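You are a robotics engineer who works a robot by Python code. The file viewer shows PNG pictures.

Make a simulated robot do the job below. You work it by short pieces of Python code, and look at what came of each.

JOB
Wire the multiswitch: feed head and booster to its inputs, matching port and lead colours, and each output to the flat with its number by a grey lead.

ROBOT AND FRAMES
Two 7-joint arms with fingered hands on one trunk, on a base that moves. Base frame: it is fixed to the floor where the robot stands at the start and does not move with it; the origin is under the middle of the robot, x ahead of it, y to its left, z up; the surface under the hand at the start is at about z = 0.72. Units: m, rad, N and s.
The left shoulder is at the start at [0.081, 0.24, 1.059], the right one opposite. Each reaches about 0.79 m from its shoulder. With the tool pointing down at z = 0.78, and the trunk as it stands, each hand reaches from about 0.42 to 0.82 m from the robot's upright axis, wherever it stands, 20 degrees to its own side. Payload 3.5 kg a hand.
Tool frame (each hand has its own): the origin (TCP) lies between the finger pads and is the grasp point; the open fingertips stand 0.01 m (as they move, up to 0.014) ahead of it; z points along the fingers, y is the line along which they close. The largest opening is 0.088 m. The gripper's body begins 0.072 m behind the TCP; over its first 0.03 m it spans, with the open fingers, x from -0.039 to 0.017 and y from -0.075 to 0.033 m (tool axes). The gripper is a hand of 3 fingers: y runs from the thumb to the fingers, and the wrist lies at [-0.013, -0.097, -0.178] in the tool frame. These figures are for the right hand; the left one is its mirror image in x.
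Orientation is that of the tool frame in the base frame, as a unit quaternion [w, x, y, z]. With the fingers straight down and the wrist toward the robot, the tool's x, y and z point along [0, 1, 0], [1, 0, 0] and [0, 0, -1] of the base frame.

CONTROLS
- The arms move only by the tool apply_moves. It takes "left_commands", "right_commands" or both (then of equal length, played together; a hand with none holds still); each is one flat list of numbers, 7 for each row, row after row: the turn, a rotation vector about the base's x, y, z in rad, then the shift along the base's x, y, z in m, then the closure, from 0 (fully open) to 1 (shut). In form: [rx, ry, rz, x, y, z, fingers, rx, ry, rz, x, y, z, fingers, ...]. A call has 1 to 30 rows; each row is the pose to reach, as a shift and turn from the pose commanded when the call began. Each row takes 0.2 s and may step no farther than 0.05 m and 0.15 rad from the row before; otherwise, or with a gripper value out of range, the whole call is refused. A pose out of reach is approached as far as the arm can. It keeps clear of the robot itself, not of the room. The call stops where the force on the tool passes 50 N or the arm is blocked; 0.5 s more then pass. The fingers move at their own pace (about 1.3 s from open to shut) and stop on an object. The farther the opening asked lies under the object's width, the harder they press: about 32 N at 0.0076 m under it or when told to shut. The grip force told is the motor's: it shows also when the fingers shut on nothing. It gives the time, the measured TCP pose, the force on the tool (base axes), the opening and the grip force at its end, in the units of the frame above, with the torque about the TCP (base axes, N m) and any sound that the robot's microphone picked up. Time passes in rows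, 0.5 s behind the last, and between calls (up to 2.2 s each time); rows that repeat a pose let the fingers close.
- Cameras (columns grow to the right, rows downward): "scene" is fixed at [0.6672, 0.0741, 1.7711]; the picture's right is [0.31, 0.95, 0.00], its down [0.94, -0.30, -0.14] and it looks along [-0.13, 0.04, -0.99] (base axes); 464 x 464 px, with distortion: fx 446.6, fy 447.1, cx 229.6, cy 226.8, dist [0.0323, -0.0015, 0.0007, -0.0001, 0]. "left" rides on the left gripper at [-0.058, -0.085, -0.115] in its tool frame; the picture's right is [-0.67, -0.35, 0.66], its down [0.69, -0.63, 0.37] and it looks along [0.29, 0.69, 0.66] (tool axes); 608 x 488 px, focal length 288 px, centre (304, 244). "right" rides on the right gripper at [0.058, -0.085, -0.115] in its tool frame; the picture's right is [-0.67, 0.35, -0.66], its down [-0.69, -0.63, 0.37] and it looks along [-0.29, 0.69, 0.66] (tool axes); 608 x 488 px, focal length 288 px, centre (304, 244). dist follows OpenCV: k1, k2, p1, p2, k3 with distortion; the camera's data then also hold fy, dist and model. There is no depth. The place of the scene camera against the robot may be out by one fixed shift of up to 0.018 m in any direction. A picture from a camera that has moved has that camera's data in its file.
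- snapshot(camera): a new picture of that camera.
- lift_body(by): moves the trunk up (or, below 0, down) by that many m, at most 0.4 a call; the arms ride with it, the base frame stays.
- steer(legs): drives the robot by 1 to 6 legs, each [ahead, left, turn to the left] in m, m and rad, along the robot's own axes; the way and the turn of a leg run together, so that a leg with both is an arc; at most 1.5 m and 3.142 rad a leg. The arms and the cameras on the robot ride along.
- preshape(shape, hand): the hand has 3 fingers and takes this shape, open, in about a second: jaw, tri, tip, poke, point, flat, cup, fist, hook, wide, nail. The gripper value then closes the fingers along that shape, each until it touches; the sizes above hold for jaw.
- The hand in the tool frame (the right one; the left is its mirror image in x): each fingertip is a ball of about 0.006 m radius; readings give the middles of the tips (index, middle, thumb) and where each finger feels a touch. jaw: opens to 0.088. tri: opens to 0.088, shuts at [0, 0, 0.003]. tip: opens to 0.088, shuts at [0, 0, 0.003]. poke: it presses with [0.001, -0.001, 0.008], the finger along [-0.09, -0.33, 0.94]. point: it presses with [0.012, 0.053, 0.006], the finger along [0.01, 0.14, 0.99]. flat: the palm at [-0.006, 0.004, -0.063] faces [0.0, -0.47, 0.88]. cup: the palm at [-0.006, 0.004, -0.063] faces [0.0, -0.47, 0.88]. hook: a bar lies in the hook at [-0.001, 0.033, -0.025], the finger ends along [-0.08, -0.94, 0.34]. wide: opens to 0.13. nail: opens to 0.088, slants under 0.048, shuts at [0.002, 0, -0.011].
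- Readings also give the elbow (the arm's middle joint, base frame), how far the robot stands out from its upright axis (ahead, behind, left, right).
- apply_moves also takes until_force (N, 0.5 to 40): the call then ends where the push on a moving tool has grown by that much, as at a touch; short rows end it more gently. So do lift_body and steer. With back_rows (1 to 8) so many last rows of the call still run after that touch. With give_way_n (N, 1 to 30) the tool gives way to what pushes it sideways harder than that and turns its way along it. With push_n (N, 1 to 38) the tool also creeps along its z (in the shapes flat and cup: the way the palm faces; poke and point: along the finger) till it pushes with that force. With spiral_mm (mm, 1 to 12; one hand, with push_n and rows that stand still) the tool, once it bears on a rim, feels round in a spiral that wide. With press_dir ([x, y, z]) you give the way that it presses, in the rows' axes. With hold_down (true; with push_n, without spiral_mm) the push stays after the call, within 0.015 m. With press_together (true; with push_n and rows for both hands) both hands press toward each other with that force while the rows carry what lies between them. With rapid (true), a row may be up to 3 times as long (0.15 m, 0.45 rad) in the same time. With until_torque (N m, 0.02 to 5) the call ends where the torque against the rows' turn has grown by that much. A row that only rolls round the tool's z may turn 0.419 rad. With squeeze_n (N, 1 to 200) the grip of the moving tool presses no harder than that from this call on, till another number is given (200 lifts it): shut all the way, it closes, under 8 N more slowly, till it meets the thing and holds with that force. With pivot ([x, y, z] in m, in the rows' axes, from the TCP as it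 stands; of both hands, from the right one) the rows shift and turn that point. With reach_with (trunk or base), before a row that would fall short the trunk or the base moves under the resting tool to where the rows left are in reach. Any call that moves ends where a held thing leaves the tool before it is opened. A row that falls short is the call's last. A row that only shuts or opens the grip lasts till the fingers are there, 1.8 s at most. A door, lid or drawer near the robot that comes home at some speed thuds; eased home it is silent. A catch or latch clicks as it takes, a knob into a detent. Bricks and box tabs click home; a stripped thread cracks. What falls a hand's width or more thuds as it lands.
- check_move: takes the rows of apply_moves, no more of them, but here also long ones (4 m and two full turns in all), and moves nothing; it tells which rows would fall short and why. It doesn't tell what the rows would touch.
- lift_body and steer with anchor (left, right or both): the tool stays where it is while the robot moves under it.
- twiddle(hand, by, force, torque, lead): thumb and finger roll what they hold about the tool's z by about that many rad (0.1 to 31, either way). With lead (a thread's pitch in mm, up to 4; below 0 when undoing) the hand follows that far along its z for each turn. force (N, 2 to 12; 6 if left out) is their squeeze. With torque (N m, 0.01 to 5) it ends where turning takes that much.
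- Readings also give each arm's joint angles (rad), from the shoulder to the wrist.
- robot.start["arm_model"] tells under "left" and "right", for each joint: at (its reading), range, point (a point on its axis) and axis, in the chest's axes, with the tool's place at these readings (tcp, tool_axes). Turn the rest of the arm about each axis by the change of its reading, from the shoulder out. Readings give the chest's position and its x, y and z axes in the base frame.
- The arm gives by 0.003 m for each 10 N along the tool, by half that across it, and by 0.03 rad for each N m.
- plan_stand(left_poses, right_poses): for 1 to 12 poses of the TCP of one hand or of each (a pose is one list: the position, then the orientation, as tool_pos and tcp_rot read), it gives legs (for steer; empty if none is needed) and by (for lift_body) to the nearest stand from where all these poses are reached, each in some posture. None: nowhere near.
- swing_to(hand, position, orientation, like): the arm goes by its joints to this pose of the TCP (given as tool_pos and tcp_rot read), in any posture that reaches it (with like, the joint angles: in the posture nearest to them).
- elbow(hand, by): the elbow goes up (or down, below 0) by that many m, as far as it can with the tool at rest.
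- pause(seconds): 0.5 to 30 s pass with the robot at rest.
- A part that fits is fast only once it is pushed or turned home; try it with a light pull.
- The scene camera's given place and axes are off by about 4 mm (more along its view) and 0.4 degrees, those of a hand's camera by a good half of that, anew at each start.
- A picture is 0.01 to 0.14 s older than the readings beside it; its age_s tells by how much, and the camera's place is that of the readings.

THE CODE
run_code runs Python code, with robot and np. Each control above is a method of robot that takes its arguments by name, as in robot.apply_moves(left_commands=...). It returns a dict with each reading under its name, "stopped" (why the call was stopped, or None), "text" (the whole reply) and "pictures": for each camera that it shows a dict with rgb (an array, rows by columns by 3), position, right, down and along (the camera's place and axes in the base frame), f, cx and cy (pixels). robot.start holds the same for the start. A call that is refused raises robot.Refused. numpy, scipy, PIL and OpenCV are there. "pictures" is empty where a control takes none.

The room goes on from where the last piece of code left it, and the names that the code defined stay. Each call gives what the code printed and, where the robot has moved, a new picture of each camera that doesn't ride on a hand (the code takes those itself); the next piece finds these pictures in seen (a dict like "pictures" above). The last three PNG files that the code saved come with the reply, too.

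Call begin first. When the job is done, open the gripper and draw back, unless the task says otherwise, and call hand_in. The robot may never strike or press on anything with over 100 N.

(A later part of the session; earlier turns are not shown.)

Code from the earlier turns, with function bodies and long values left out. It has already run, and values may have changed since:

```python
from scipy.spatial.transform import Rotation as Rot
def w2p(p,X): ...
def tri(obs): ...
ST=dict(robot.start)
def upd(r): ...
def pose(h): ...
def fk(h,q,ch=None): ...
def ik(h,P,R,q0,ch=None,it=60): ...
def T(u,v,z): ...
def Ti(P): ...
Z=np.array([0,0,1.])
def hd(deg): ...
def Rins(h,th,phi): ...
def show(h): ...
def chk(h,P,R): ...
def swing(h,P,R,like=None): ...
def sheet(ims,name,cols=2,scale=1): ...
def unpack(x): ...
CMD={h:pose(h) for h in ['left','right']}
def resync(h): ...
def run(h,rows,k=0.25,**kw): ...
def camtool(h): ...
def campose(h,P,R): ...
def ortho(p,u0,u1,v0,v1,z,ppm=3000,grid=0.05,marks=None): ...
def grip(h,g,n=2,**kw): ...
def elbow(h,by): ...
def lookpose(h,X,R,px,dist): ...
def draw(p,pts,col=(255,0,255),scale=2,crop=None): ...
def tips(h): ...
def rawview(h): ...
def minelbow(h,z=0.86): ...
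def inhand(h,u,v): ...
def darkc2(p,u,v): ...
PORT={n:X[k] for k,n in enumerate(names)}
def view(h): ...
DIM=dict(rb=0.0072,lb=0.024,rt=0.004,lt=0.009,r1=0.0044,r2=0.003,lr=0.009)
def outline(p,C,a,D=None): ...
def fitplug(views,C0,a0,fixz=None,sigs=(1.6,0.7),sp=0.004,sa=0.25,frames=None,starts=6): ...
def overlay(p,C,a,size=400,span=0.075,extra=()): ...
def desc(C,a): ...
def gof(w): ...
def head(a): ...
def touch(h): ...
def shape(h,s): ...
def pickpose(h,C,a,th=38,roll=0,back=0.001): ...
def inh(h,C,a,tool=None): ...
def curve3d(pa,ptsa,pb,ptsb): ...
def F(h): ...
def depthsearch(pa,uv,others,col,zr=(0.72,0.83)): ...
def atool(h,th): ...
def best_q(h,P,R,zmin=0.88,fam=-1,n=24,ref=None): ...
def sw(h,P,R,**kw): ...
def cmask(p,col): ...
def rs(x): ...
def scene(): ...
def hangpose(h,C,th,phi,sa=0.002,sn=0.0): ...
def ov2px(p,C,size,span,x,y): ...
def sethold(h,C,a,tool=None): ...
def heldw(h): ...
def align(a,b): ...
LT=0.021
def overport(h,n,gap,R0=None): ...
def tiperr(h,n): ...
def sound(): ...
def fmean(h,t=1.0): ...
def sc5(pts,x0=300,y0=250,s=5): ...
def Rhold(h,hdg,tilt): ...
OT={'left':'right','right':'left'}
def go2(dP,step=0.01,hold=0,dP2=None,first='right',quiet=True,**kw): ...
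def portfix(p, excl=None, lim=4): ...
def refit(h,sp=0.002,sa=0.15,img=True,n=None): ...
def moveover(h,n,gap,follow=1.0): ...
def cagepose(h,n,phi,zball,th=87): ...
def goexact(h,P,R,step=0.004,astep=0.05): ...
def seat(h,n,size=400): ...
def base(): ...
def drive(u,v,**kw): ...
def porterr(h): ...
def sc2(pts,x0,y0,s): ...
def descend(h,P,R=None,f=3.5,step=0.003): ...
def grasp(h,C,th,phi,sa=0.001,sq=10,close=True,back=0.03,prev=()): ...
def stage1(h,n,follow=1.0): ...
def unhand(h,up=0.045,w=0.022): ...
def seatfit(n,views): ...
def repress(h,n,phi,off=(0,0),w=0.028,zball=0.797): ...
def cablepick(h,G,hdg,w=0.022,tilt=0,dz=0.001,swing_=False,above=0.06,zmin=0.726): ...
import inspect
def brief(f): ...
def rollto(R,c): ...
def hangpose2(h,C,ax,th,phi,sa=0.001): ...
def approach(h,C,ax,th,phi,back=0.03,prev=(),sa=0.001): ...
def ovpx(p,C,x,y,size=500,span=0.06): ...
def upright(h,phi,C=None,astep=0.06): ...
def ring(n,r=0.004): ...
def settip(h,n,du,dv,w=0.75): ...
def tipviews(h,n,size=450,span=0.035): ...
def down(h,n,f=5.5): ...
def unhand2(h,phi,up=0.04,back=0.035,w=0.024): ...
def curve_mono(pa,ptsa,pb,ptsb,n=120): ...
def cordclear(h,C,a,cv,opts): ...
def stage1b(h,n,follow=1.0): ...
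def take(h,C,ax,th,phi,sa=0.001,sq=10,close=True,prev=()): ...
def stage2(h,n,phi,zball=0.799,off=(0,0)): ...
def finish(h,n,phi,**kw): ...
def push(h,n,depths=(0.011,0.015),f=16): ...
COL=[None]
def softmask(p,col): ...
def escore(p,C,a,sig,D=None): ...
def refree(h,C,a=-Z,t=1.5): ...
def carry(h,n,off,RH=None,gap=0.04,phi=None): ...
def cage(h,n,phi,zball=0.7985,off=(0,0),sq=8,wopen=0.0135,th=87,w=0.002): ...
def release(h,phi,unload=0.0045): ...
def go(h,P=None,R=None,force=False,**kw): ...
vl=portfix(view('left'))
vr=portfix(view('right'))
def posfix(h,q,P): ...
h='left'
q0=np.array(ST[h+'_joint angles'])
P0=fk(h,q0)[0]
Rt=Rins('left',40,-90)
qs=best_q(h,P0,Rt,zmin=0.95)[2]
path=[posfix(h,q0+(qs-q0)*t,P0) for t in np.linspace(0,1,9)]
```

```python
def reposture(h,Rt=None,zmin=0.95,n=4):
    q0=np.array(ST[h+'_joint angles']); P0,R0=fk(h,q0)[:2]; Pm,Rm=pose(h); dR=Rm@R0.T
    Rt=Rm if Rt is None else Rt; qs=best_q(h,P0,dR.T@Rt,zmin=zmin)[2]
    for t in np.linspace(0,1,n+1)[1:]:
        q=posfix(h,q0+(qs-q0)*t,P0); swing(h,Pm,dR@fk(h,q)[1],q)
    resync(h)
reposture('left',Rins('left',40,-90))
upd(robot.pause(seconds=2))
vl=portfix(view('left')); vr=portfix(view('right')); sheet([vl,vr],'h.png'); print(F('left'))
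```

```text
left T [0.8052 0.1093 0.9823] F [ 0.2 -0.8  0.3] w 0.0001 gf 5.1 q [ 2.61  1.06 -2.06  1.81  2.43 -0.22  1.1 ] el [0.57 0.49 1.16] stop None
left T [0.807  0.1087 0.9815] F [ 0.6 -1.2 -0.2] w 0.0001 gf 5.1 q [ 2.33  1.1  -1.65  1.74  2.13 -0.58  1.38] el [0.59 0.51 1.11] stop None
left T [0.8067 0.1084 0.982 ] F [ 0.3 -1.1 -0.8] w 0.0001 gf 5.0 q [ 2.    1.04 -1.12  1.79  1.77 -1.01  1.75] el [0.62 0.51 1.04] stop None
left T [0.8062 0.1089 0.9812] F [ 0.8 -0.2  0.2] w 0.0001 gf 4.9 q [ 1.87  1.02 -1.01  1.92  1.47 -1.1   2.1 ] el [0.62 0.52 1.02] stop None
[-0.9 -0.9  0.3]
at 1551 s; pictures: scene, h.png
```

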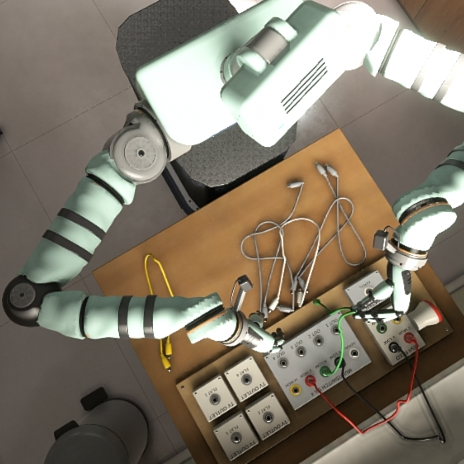

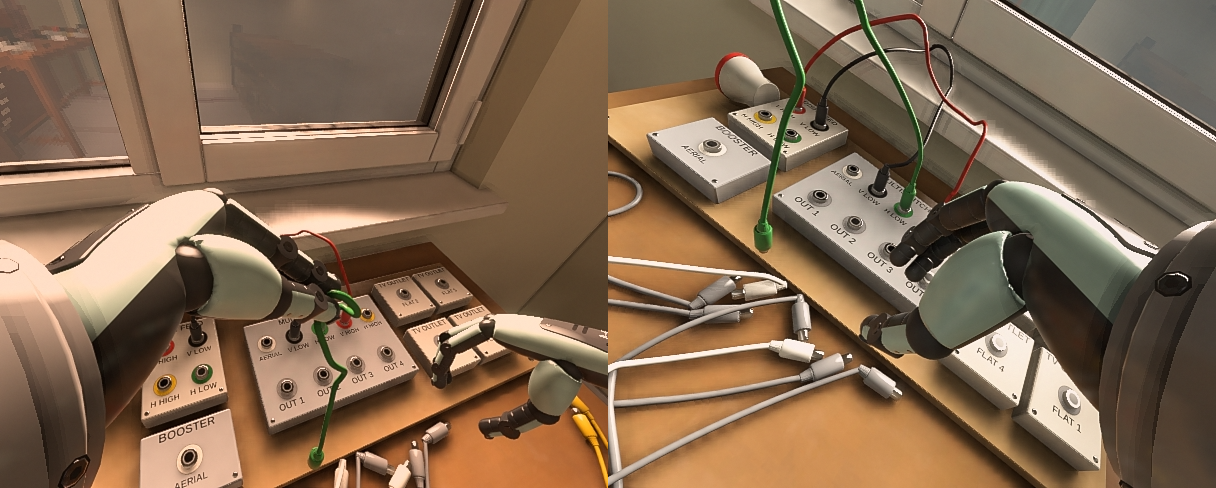

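```python
COL[0]='g'
C,res=tri([(vl,315,459),(vr,155,237)]); print(Ti(C),res)
C,a,sc=fitplug([vl,vr],C,-Z,starts=6,sp=0.003,sa=0.15); print(desc(C,a),sc)
sheet([overlay(v,C,a,400,0.07) for v in (vl,vr)],'r.png',2)
cv=curve_mono(vr,[(160,195),(169,150),(180,112),(192,82),(175,35)],vl,[(319,448),(326,420),(333,392),(344,372),(330,358),(319,332)])
cordclear('right',C,-Z,cv,[(72,100),(66,100),(66,80),(66,60)])
```

```text
[0.7814 0.0905 0.7583] [[0.0, -0.8], [-0.8, 0.3]]
C [0.782  0.09   0.7607] head 109.1 pitch -87.8 8.368142970508794
0 [0.7857 0.0884 0.8078] s 0.000 e 0.5
1 [0.7912 0.0862 0.8471] s 0.040 e 0.2
2 [0.7961 0.0834 0.8743] s 0.068 e 0.5
3 [0.7983 0.0783 0.8944] s 0.088 e 0.0
4 [0.7929 0.0857 0.9139] s 0.110 e 0.0
72 100 [[12, 4, -41], [21, 9, -79], [26, 13, -106], [27, 15, -127], [41, 10, -143]] every row is in reach
66 100 [[17, 4, -40], [30, 9, -77], [38, 13, -103], [41, 15, -124], [56, 10, -138]] every row is in reach
66 80 [[18, 4, -39], [33, 10, -75], [42, 16, -101], [46, 19, -121], [60, 12, -136]] every row is in reach
66 60 [[19, 4, -38], [36, 10, -74], [47, 16, -99], [52, 20, -119], [63, 12, -135]] every row is in reach
at 1551 s; pictures: scene, r.png
```

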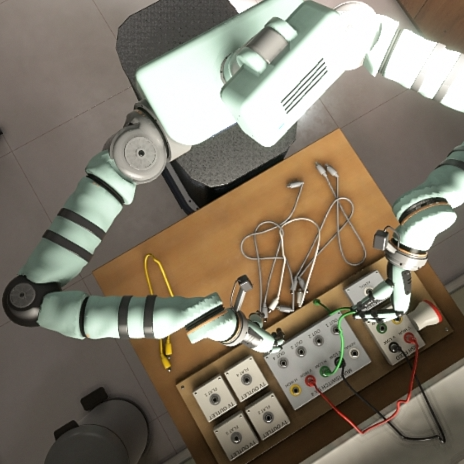

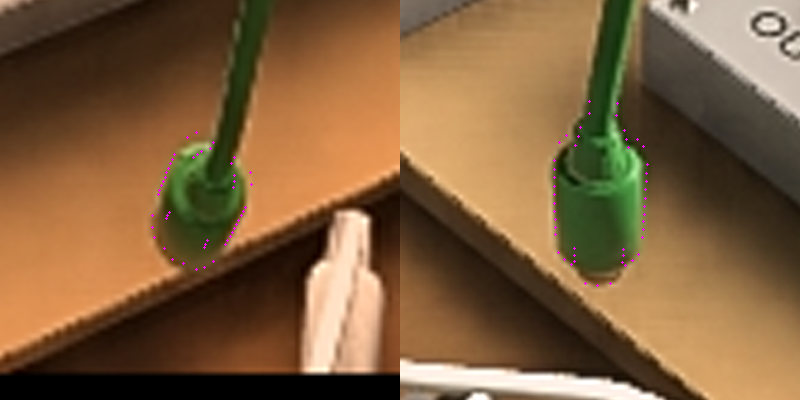

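```python
NECK=0.0195
def neckpose(h,C,ax,th,phi,neck=NECK):
    A=align(-Z,ax); R=A@Rins(h,th,phi); return C-neck*ax-R@np.array([0,0.0012,0.003]),R,A@hd(phi)
def napproach(h,C,ax,th,phi,back=0.028,w=0.024,fixax=True):
    o=OT[h]; P,R,d=neckpose(h,C,ax,th,phi)
    go(h,P-back*d,R,g=gof(w),step=0.015,hold=3,quiet=True); va=portfix(view(h)); vb=portfix(view(o))
    C,ax2,sc=fitplug([va,vb],C,ax,starts=6,sa=0.12); print(desc(C,ax2),round(sc,1))
    ims=[overlay(va,C,ax2,300,0.07),overlay(vb,C,ax2,300,0.07)]
    if not fixax: ax=ax2
    P,R,d=neckpose(h,C,ax,th,phi)
    go(h,P,R,step=0.005,astep=0.05,hold=3,quiet=True); v0=portfix(view(h)); v1=portfix(view(o))
    C2,ax2,sc=fitplug([v0,v1],C,ax,starts=5,sa=0.08,sp=0.003); print(desc(C2,ax2),round(sc,1),inh(h,C2,ax2))
    e=neckpose(h,C2,ax2,th,phi)[0]; e=(C2-NECK*ax2-R@np.array([0,0.0012,0.003]))-pose(h)[0]; print('neck err (tool mm)',np.round(R.T@e*1000,1))
    sheet(ims+[overlay(v0,C2,ax2,300,0.07),overlay(v1,C2,ax2,300,0.07)],'r.png',4); return C2,ax2,e
C,a,e=napproach('right',C,-Z,70,78); show('right')
```

```text
C [0.7787 0.0879 0.7616] head 170.8 pitch -86.9 7.1
C [0.7795 0.0886 0.7602] head 160.8 pitch -87.6 6.5 inhand c [-6.1  1.9 22.2] th 70.1 yaw -2.3
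neck err (tool mm) [0.5 1.5 0.9]
right T [0.7773 0.0871 0.7832] F [-0.  -0.1 -0.7] w 0.0259 gf 0.0 q [ 1.68  0.99 -1.23  2.13  1.29 -1.64  2.42] el [ 0.61 -0.25  0.96] stop None
at 1556 s; pictures: scene, r.png
```

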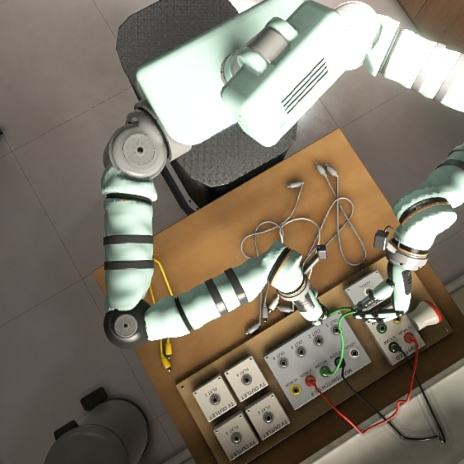

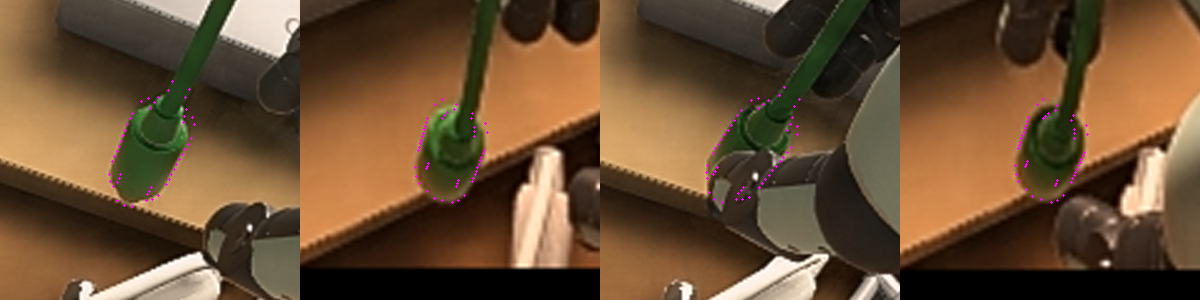

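```python
go('right',CMD['right'][0]+e,step=0.002,quiet=True,k=0,hold=1)
grip('right',gof(0.010),n=3); grip('right',gof(0.002),n=5,squeeze_n=7)
print(ST['right_gripper_width'],ST['right_finger_force'],touch('right'),ST['right_fingertips'])
sethold('right',C,a); ims=refit('right',sp=0.002,sa=0.15)
go2(T(0.01,0.0,0.03),dP2=T(0.025,-0.005,-0.005),step=0.006,hold=1,first='right'); print(touch('right'),ST['right_fingertips'])
ims+=refit('right',sp=0.002,sa=0.15); sheet(ims,'r.png',4,0.75)
```

```text
0.0038 5.6 [[0.0041, 0.0044, 0.0051], -, [0.0009, -0.0019, 0.0046]] [[0.0067, 0.0072, 0.0028], [-0.0071, 0.0055, 0.0022], [-0.0002, -0.0057, 0.0022]]
inhand c [-5.2  1.1 22.7] th 67.9 yaw -3.4 5.6 2 10
[[0.0033, 0.0041, 0.0056], -, [0.0014, -0.0013, 0.0041]] [[0.0067, 0.0072, 0.0028], [-0.0071, 0.0055, 0.0022], [-0.0002, -0.0057, 0.0022]]
inhand c [-3.2  0.6 23. ] th 68.6 yaw -0.8 5.2 3 4
at 1561 s; pictures: scene, r.png
```

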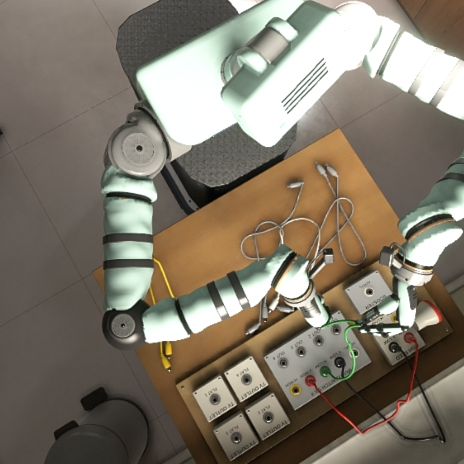

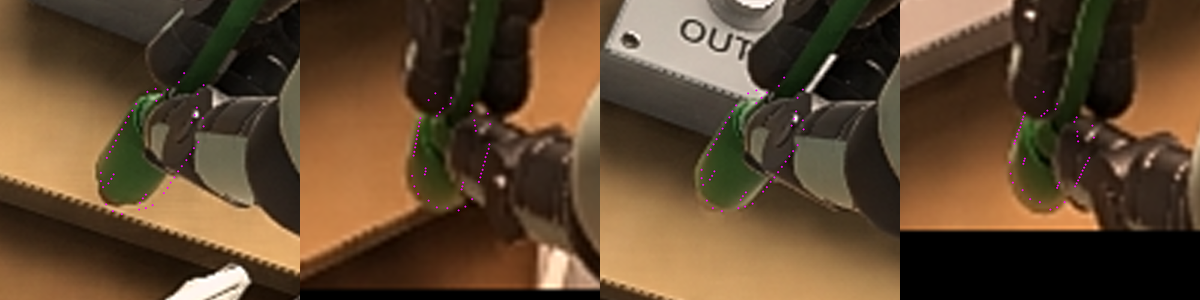

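```python
go2(T(0.01,0.01,0.04),dP2=T(0.03,0.015,0.0),step=0.008,first='right')
Cw=heldw('right')[0]; d=PORT['dhl']+(0.021+0.04)*Z-Cw
dl=T(0.955,0.185,0.955)-pose('left')[0]; print(Ti(d),Ti(dl))
go2(d,dP2=dl,step=0.008,first='right',hold=2,until_force=4)
print(touch('right'),ST['right_fingertips'],F('left'),F('right'))
ims=refit('right',sp=0.002,sa=0.15,n='dhl'); sheet(ims,'r.png',2); sheet([view('left'),view('right')],'h.png')
```

```text
[ 0.1026  0.0838 -0.0087] [ 0.0931  0.0647 -0.0219]
[-, -, [0.0014, -0.0013, 0.0049]] [[0.0075, 0.0061, 0.0037], [-0.0064, 0.0065, 0.003], [0.0006, -0.007, 0.0034]] [0.7 0.7 0.3] [-0.2 -0.3 -0.1]
inhand c [-3.5 -0.6 22.5] th 72.1 yaw -5.0 5.1 4 3
at 1570 s; pictures: scene, r.png, h.png
```

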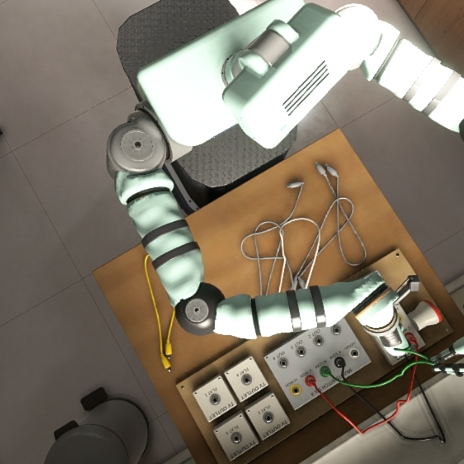

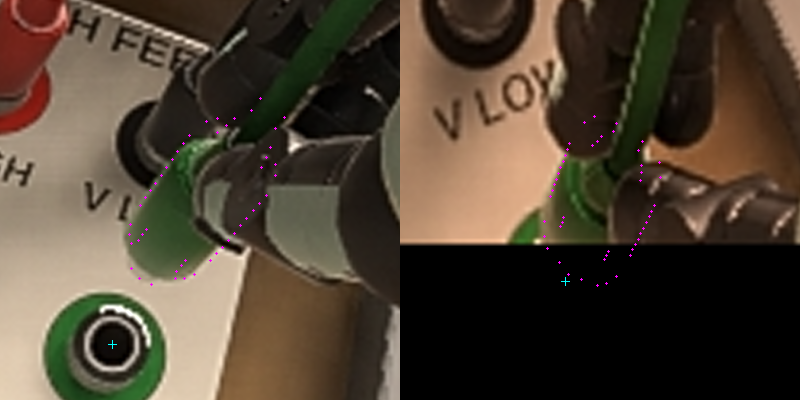

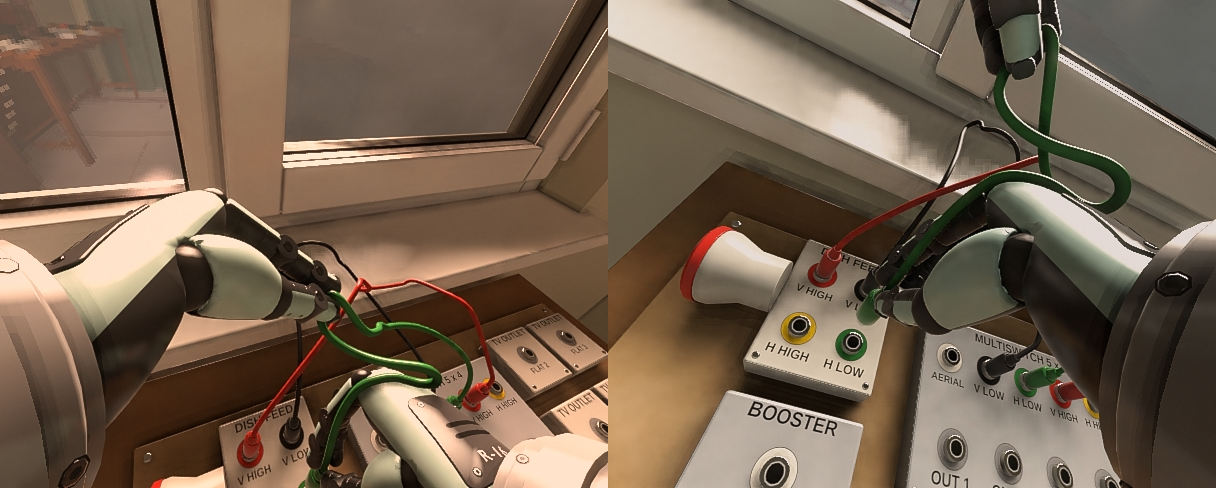

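```python
for P,th,phi in ((T(0.95,0.20,0.94),40,-115),(T(0.95,0.20,0.94),50,-125),(T(0.94,0.205,0.935),55,-120)):
    R=Rins('left',th,phi); c=campose('left',P,R); print(th,phi,w2p(c,PORT['dhl']),w2p(c,PORT['dhl']+0.06*Z),chk('left',P,R)[:40])
go('left',T(0.945,0.203,0.94),Rins('left',52,-122),step=0.005,astep=0.05,until_force=3.5,hold=1)
ims=refit('right',sp=0.002,sa=0.15,n='dhl'); sheet(ims,'r.png',2); sheet([view('left'),view('right')],'h.png'); print(touch('right'),ST['right_fingertips'])
```

```text
40 -115 [343.4219 450.1113] [357.9696 426.1861] every row is in reach
50 -125 [377.4937 423.6575] [385.7181 401.2294] every row is in reach
55 -120 [385.0029 406.6004] [388.6386 383.9332] every row is in reach
left T [0.9454 0.2033 0.9397] F [0.1 0.2 0.8] w 0.0001 gf 4.3 q [ 1.88  0.67 -0.74  0.7   2.28 -1.56  0.52] el [0.65 0.43 0.99] stop None
inhand c [-4.2  2.3 23.1] th 71.1 yaw 3.4 5.0 4 3
[[0.0042, 0.0024, 0.0051], -, [0.0002, -0.0021, 0.0056]] [[0.0075, 0.0061, 0.0037], [-0.0064, 0.0065, 0.003], [0.0006, -0.007, 0.0034]]
at 1574 s; pictures: scene, r.png, h.png
```

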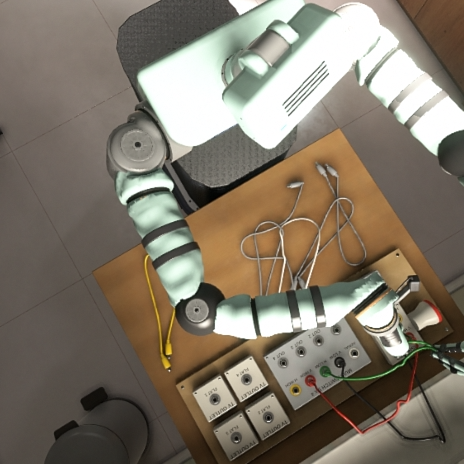

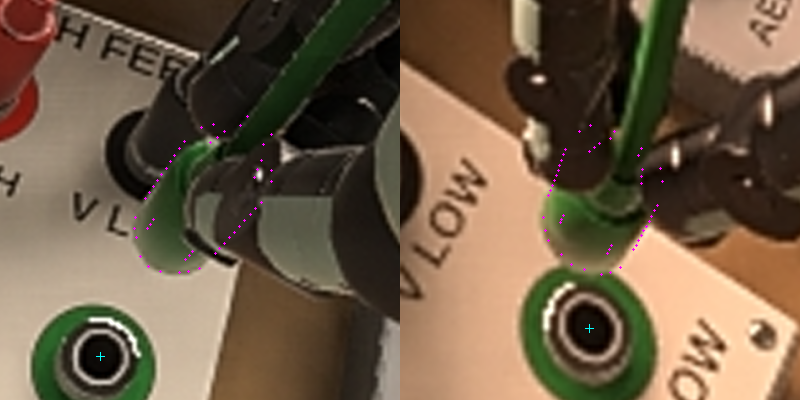

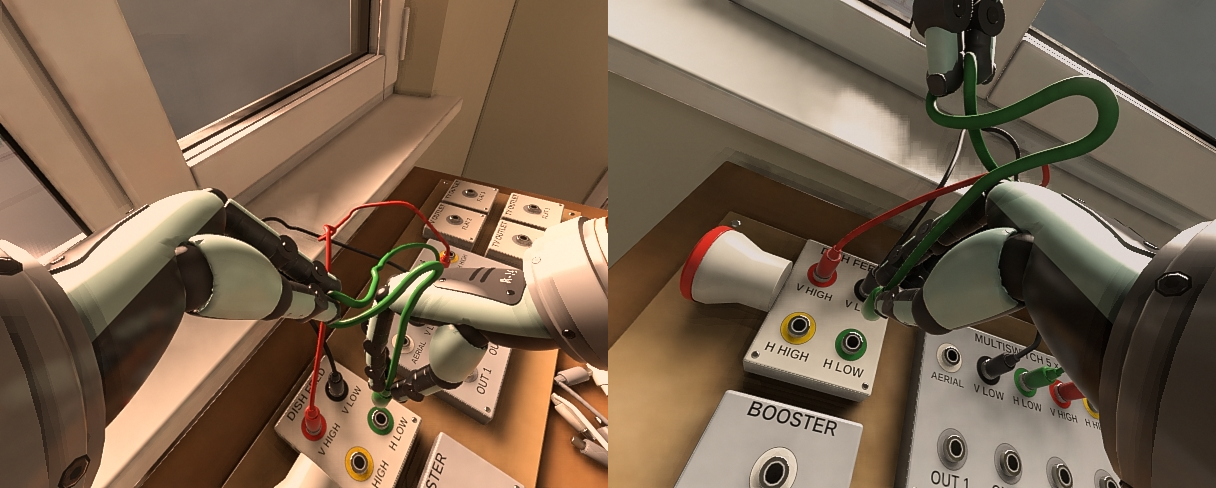

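```python
e=stage1b('right','dhl',follow=0.0); print(touch('right'),ST['right_fingertips'])
```

```text
tip (array([ 0.2, -0.8,  7.9]), 0.3)
inhand c [-3.7  2.1 23.4] th 68.9 yaw 4.0 4.9 4 3
hover [ 0.1 -1.   7.9] 2.6
tip (array([-0.3, -1.1,  1.5]), 0.2)
right T [0.8999 0.1794 0.8059] F [-0.4 -0.7  1.3] w 0.0 gf 0.6 q [ 1.83  0.59 -1.18  1.37  1.38 -1.46  2.01] el [ 0.66 -0.13  0.96] stop stopped in row 8 (right hand): the force on the tool changed by as much as was asked; the commanded pose now lies on the row's line, as far along as the tool got
down [-1.  -1.5  0.2] []
[-0.7 -1.1  2.5]
[[0.0039, 0.0023, 0.0051], [-0.0049, 0.0042, 0.0088], [0.0004, -0.0012, 0.002]] [[0.0075, 0.0061, 0.0037], [-0.0064, 0.0065, 0.003], [-0.0007, -0.0088, 0.0032]]
at 1581 s; pictures: scene, r.png
```

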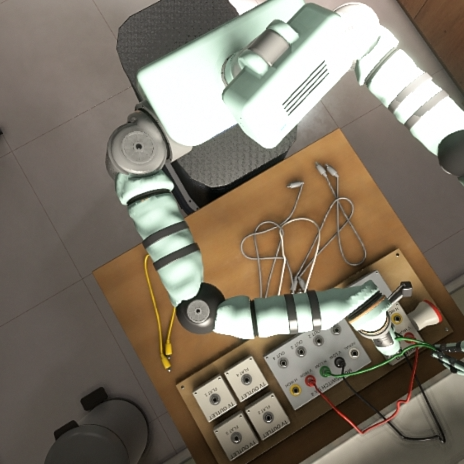

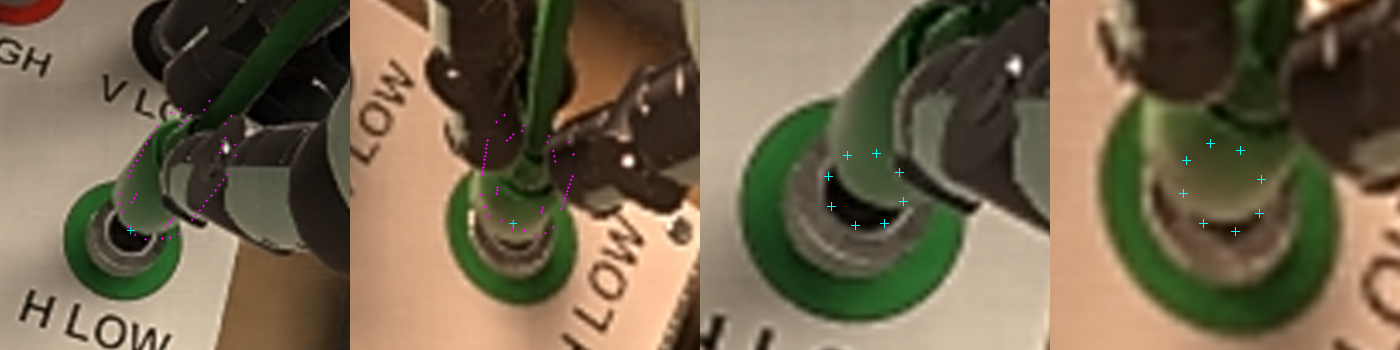

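```python
print(tiperr('right','dhl'), F('right'))
sheet(tipviews('right','dhl',500),'r.png',2)
```

```text
(array([-1. , -1.6,  0.2]), 0.1) [-0.7 -1.1  2.5]
at 1581 s; pictures: r.png
```

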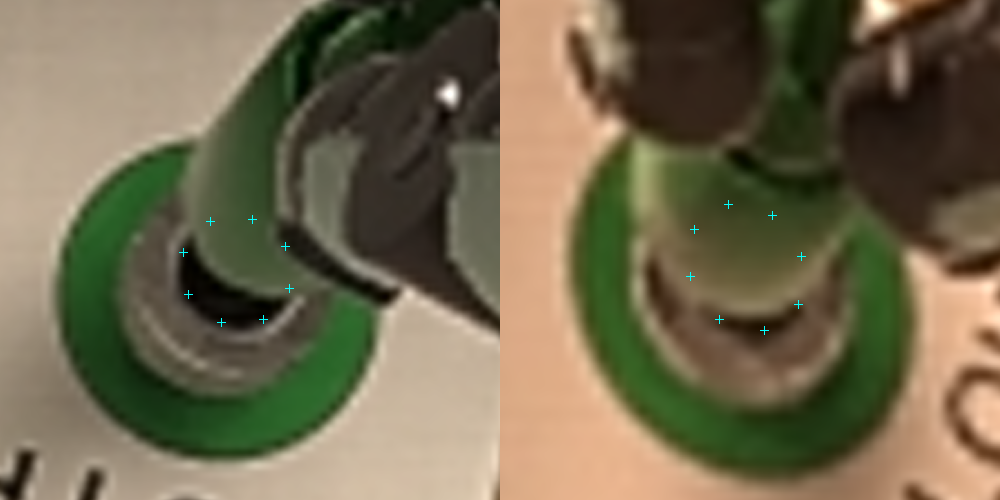

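```python
for h in ('right','left'):
    v=portfix(view(h)); p0=w2p(v,PORT['dhl'])
    print(h,Ti(v['position']),p0,'u',w2p(v,PORT['dhl']+T(0.001,0,0))-p0,'v',w2p(v,PORT['dhl']+T(0,0.001,0))-p0,'z',w2p(v,PORT['dhl']+0.001*Z)-p0)
print(LT)
C,a=heldw('right')
ims=[overlay(portfix(view(k)),C,a,500,0.05,ring('dhl')) for k in ('right','left')]
sheet(ims,'r.png',2)
```

```text
right [0.8286 0.2074 0.9372] [261.1009 315.5307] u [ 0.4324 -1.4262] v [-1.4731 -0.4946] z [ 0.3659 -0.5423]
left [0.8853 0.2683 1.0673] [380.2157 417.6938] u [-0.9953 -0.7216] v [-0.5105  0.9966] z [ 0.0822 -0.3103]
0.021
at 1581 s; pictures: r.png
```

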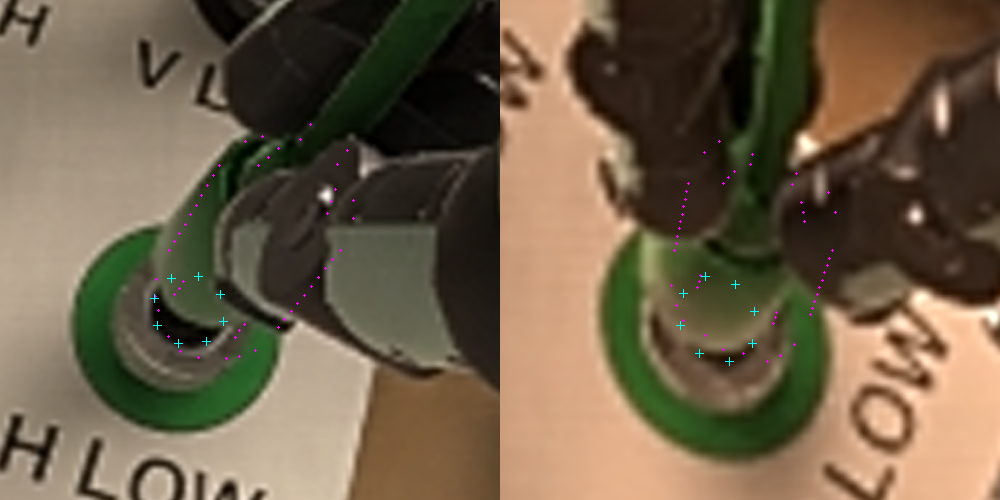

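```python
go('right',CMD['right'][0]+0.004*Z,step=0.002,quiet=True,hold=2); print(F('right'),touch('right'))
C,a=heldw('right')
ims=[overlay(portfix(view(k)),C,a,500,0.05,ring('dhl')) for k in ('right','left')]
sheet(ims,'r.png',2)
```

```text
[ 1.4 -0.8  0.6] [[0.004, 0.0028, 0.004], -, [-0.0006, -0.0018, 0.0031]]
at 1582 s; pictures: scene, r.png
```

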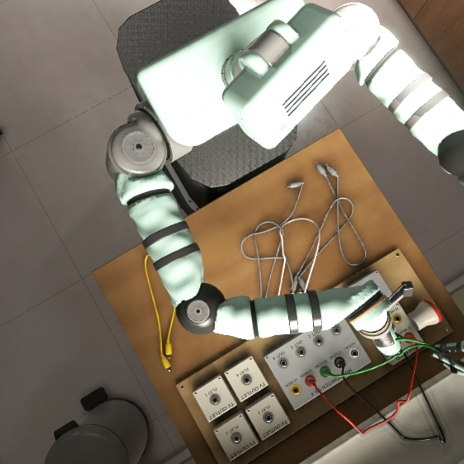

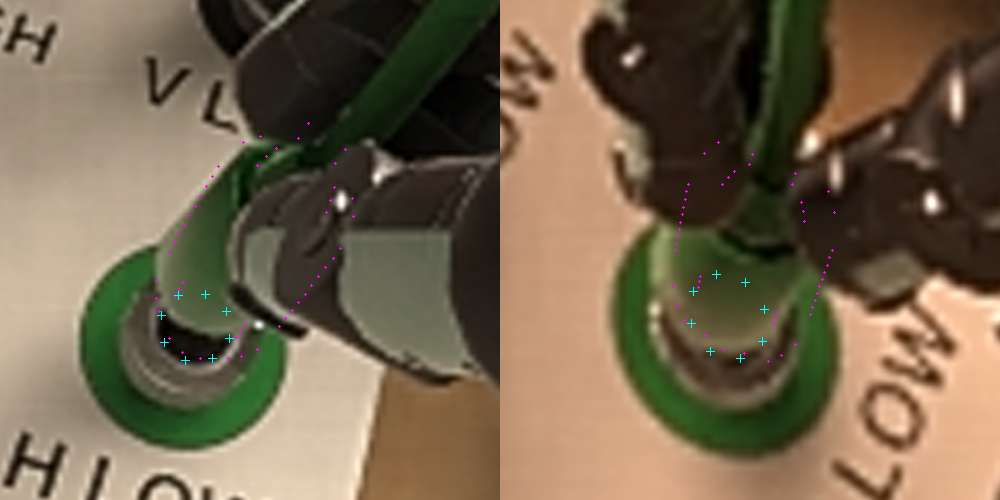

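```python
va=portfix(view('right')); vb=portfix(view('left')); C,a=heldw('right')
print(Ti(C-PORT['dhl']),Ti(a),DIM)
res=[]
for d in [(0,0,0),(0.002,0,0),(0.002,0,0.002),(0.003,0,-0.002)]:
    C2,a2,sc=fitplug([va,vb],C+T(*d),a,starts=4,sp=0.003,sa=0.2)
    print(d,np.round(Ti(C2-PORT['dhl'])*1000,1),np.round(Ti(a2),2),np.round(Ti(C2+LT*a2-PORT['dhl'])*1000,1),round(sc,2)); res.append((sc,C2,a2))
sc,C2,a2=max(res,key=lambda r:r[0])
sheet([overlay(v,C2,a2,500,0.05,ring('dhl')) for v in (va,vb)],'r.png',2)
```

```text
[-0.0004 -0.0002  0.0235] [-0.0004 -0.0017 -1.    ] {'rb': 0.007, 'lb': 0.024, 'rt': 0.004, 'lt': 0.009, 'r1': 0.0044, 'r2': 0.003, 'lr': 0.009}
(0, 0, 0) [-0.4 -0.6 22.5] [-0.04 -0.01 -1.  ] [-1.2 -0.8  1.5] 5.11
(0.002, 0, 0) [ 3.5 -1.6 23.6] [ 0.1   0.01 -0.99] [ 5.6 -1.5  2.8] 5.25
(0.002, 0, 0.002) [ 3.2 -1.7 25.3] [ 0.09  0.04 -1.  ] [ 5.1 -0.8  4.4] 5.17
(0.003, 0, -0.002) [ 3.7 -1.7 23. ] [ 0.1   0.01 -1.  ] [ 5.8 -1.6  2.1] 5.25
at 1582 s; pictures: r.png
```

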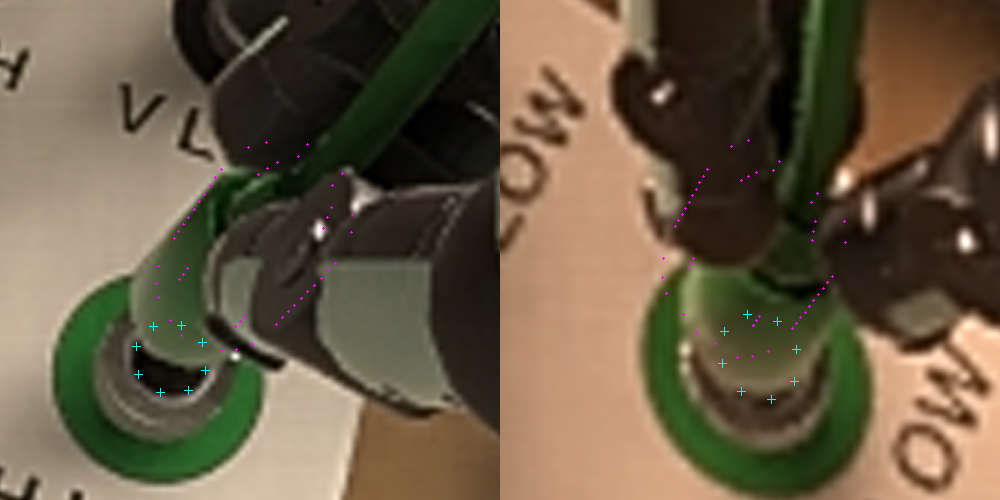

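```python
go2(T(-0.004,0.022,0.008),step=0.008,first='right',dP2=T(0,0,0.004),hold=2)
print(F('right'),F('left'),touch('right'))
va=portfix(view('right')); vb=portfix(view('left')); C,a=heldw('right')
sheet([overlay(v,C,a,600,0.06) for v in (va,vb)],'r.png',2)
```

```text
[-0.9 -0.1 -0.4] [ 0.7 -0.5  0.4] [[0.0037, 0.0025, 0.0037], -, [-0.0002, -0.0023, 0.0028]]
at 1583 s; pictures: scene, r.png
```

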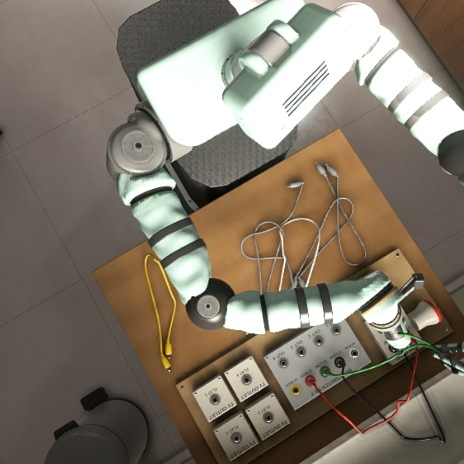

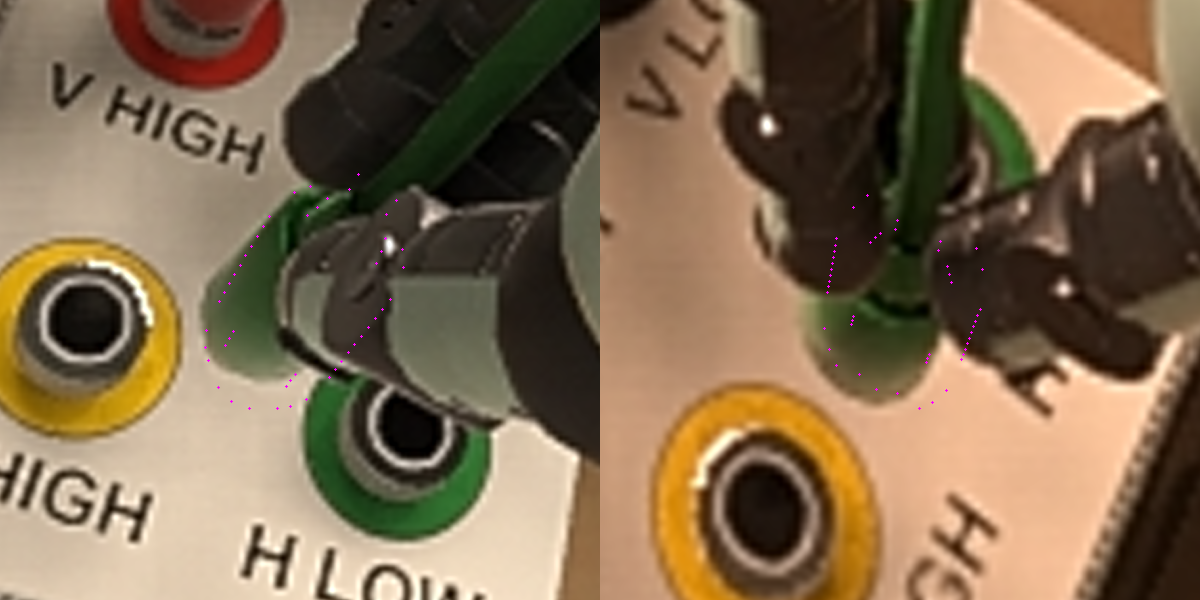

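```python
res=[]
for d,da in [((0,0,0),(0,0,0)),((0.002,0,0),(0.1,0,0)),((0.002,0,0.002),(0,0,0)),((0.002,0,-0.001),(0.2,0,0))]:
    C2,a2,sc=fitplug([va,vb],C+T(*d),a+T(*da),starts=4,sp=0.003,sa=0.2)
    print(d,np.round(Ti(C2-C)*1000,1),np.round(Ti(a2),2),np.round(Ti(C2+LT*a2-C-LT*a)*1000,1),round(sc,2)); res.append((sc,C2,a2))
sc,C2,a2=max(res,key=lambda r:r[0])
sheet([overlay(v,C2,a2,600,0.05) for v in (va,vb)]+[overlay(v,C2,None,600,0.05) for v in (va,vb)],'r.png',2)
```

```text
(0, 0, 0) [ 2.4 -0.2 -0.4] [ 0.02  0.12 -0.99] [ 2.9  2.4 -0.2] 5.3
(0.002, 0, 0) [ 2.7 -0.2 -1. ] [ 0.02  0.12 -0.99] [ 3.1  2.3 -0.8] 5.35
(0.002, 0, 0.002) [ 2.4 -0.1  0.2] [ 0.02  0.12 -0.99] [2.7 2.4 0.3] 5.3
(0.002, 0, -0.001) [ 2.9 -0.2 -2.3] [ 0.03  0.09 -1.  ] [ 3.5  1.8 -2.2] 5.3
at 1583 s; pictures: r.png
```

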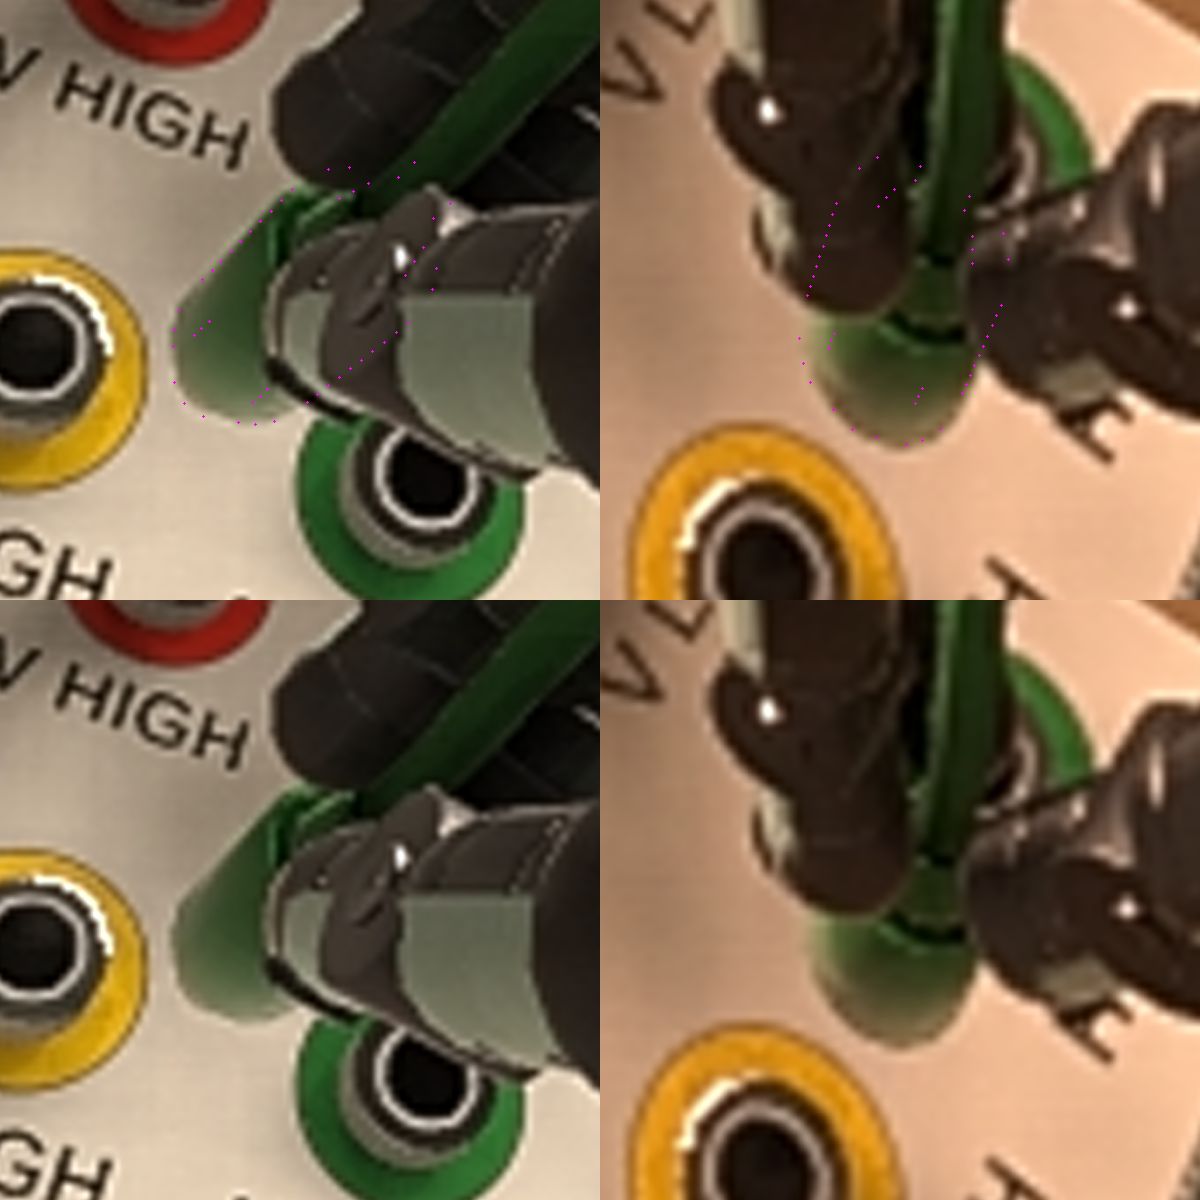

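```python
a2=T(0.025,0.09,-1); a2/=np.linalg.norm(a2)
sethold('right',C+T(0.0027,0.0,-0.0005),a2)
moveover('right','dhl',0.004,follow=0.0)
ims=tipviews('right','dhl',450)
e=down('right','dhl'); print(np.round(Ti(fmean('right',0.6)),1))
sheet(ims+tipviews('right','dhl',450),'r.png',2)
```

```text
tip (array([1.2, 1.3, 3.9]), 0.4)
right T [0.8992 0.1838 0.8035] F [0.8 0.1 0. ] w 0.0 gf 0.9 q [ 1.87  0.54 -1.2   1.31  1.44 -1.56  2.  ] el [ 0.66 -0.11  0.96] stop stopped in row 10 (right hand): the force on the tool changed by as much as was asked; the commanded pose now lies on the row's line, as far along as the tool got
down [ 0.2  0.9 -3.1] []
[0.3 0.4 0.7]
at 1588 s; pictures: scene, r.png
```

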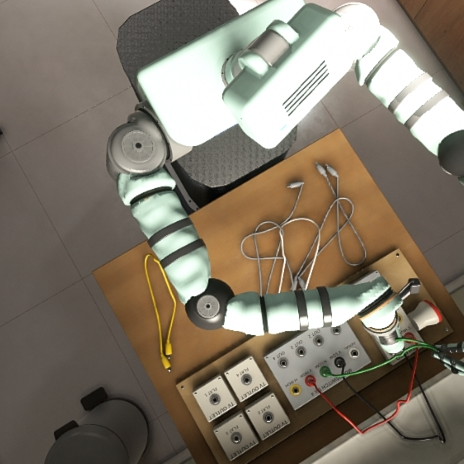

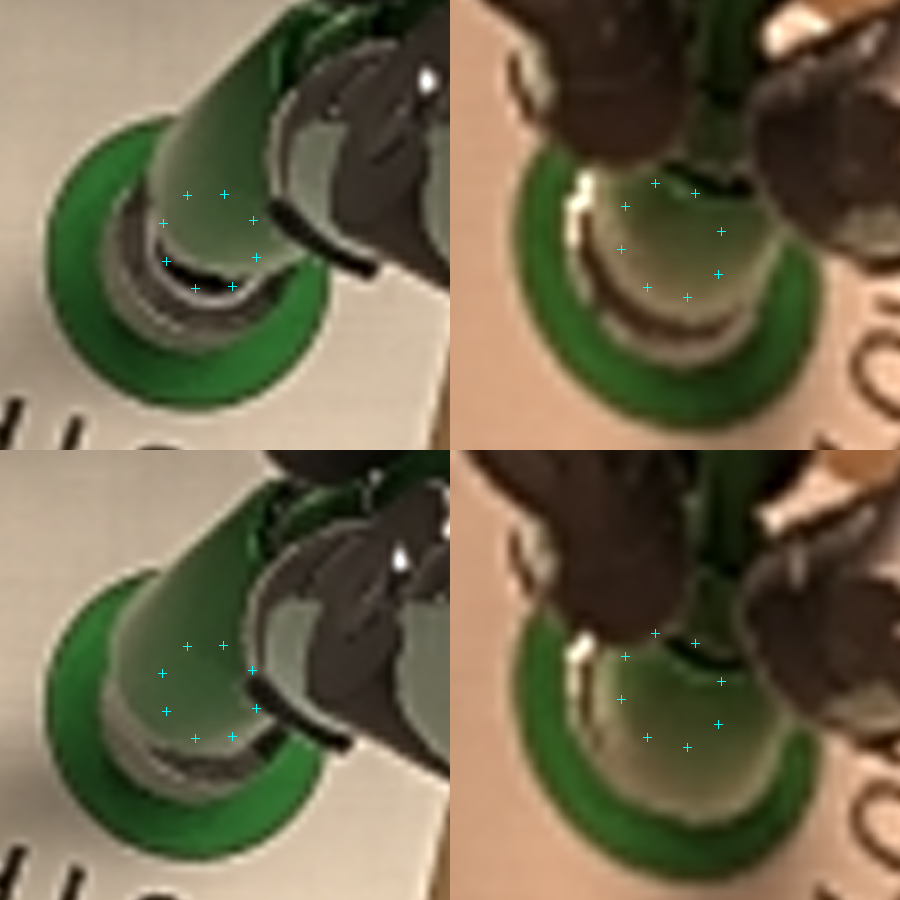

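```python
ok=push('right','dhl',depths=(0.009,0.013)); print(ok,tiperr('right','dhl'))
sheet(tipviews('right','dhl',450,0.05),'r.png',2)
```

```text
push 2.2 z 0.8013 [ 1.4 -3.5 13. ] [] None 0.0001 [[0.0031, 0.0023, 0.0039], [-0.0049, 0.002, 0.0076], [0.0001, -0.0041, 0.0043]]
push 3.7 z 0.7998 [ 1.3 -4.  18.2] [] None 0.0006 [[0.0039, 0.0016, 0.0069], [-0.0046, 0.001, 0.0056], [-0.0003, -0.0059, 0.0051]]
False (array([ 1.5, -0.6, -6.8]), 0.3)
at 1592 s; pictures: scene, r.png
```

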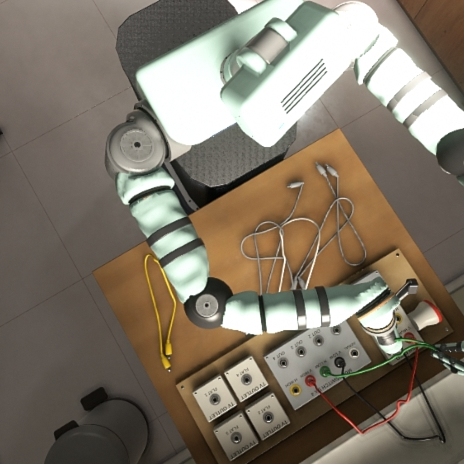

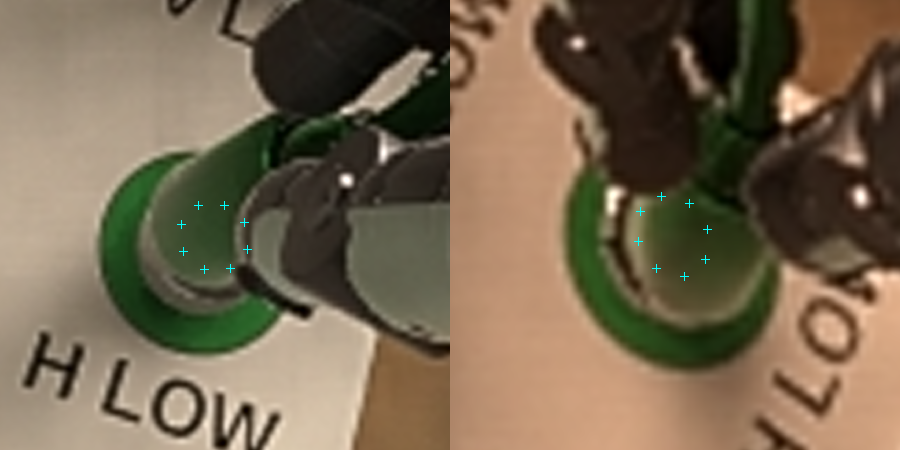

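```python
print(Ti(F('right')), Ti(CMD['right'][0]), Ti(pose('right')[0]))
go('right',CMD['right'][0]+0.0075*Z,step=0.0015,quiet=True,k=0,hold=1)
print(Ti(F('right')), Ti(CMD['right'][0]), Ti(pose('right')[0]),touch('right'))
sheet(tipviews('right','dhl',550,0.05),'r.png',2)
```

```text
[ 0.3957 -4.1873 18.2   ] [0.8992 0.1838 0.7905] [0.9001 0.1823 0.7998]
[ 0.5291 -1.7578  6.6   ] [0.8992 0.1838 0.798 ] [0.9001 0.1823 0.8015] [[0.0029, 0.0029, 0.004], [-0.0044, 0.0027, 0.0082], [0.0, -0.0053, 0.0043]]
at 1593 s; pictures: scene, r.png
```

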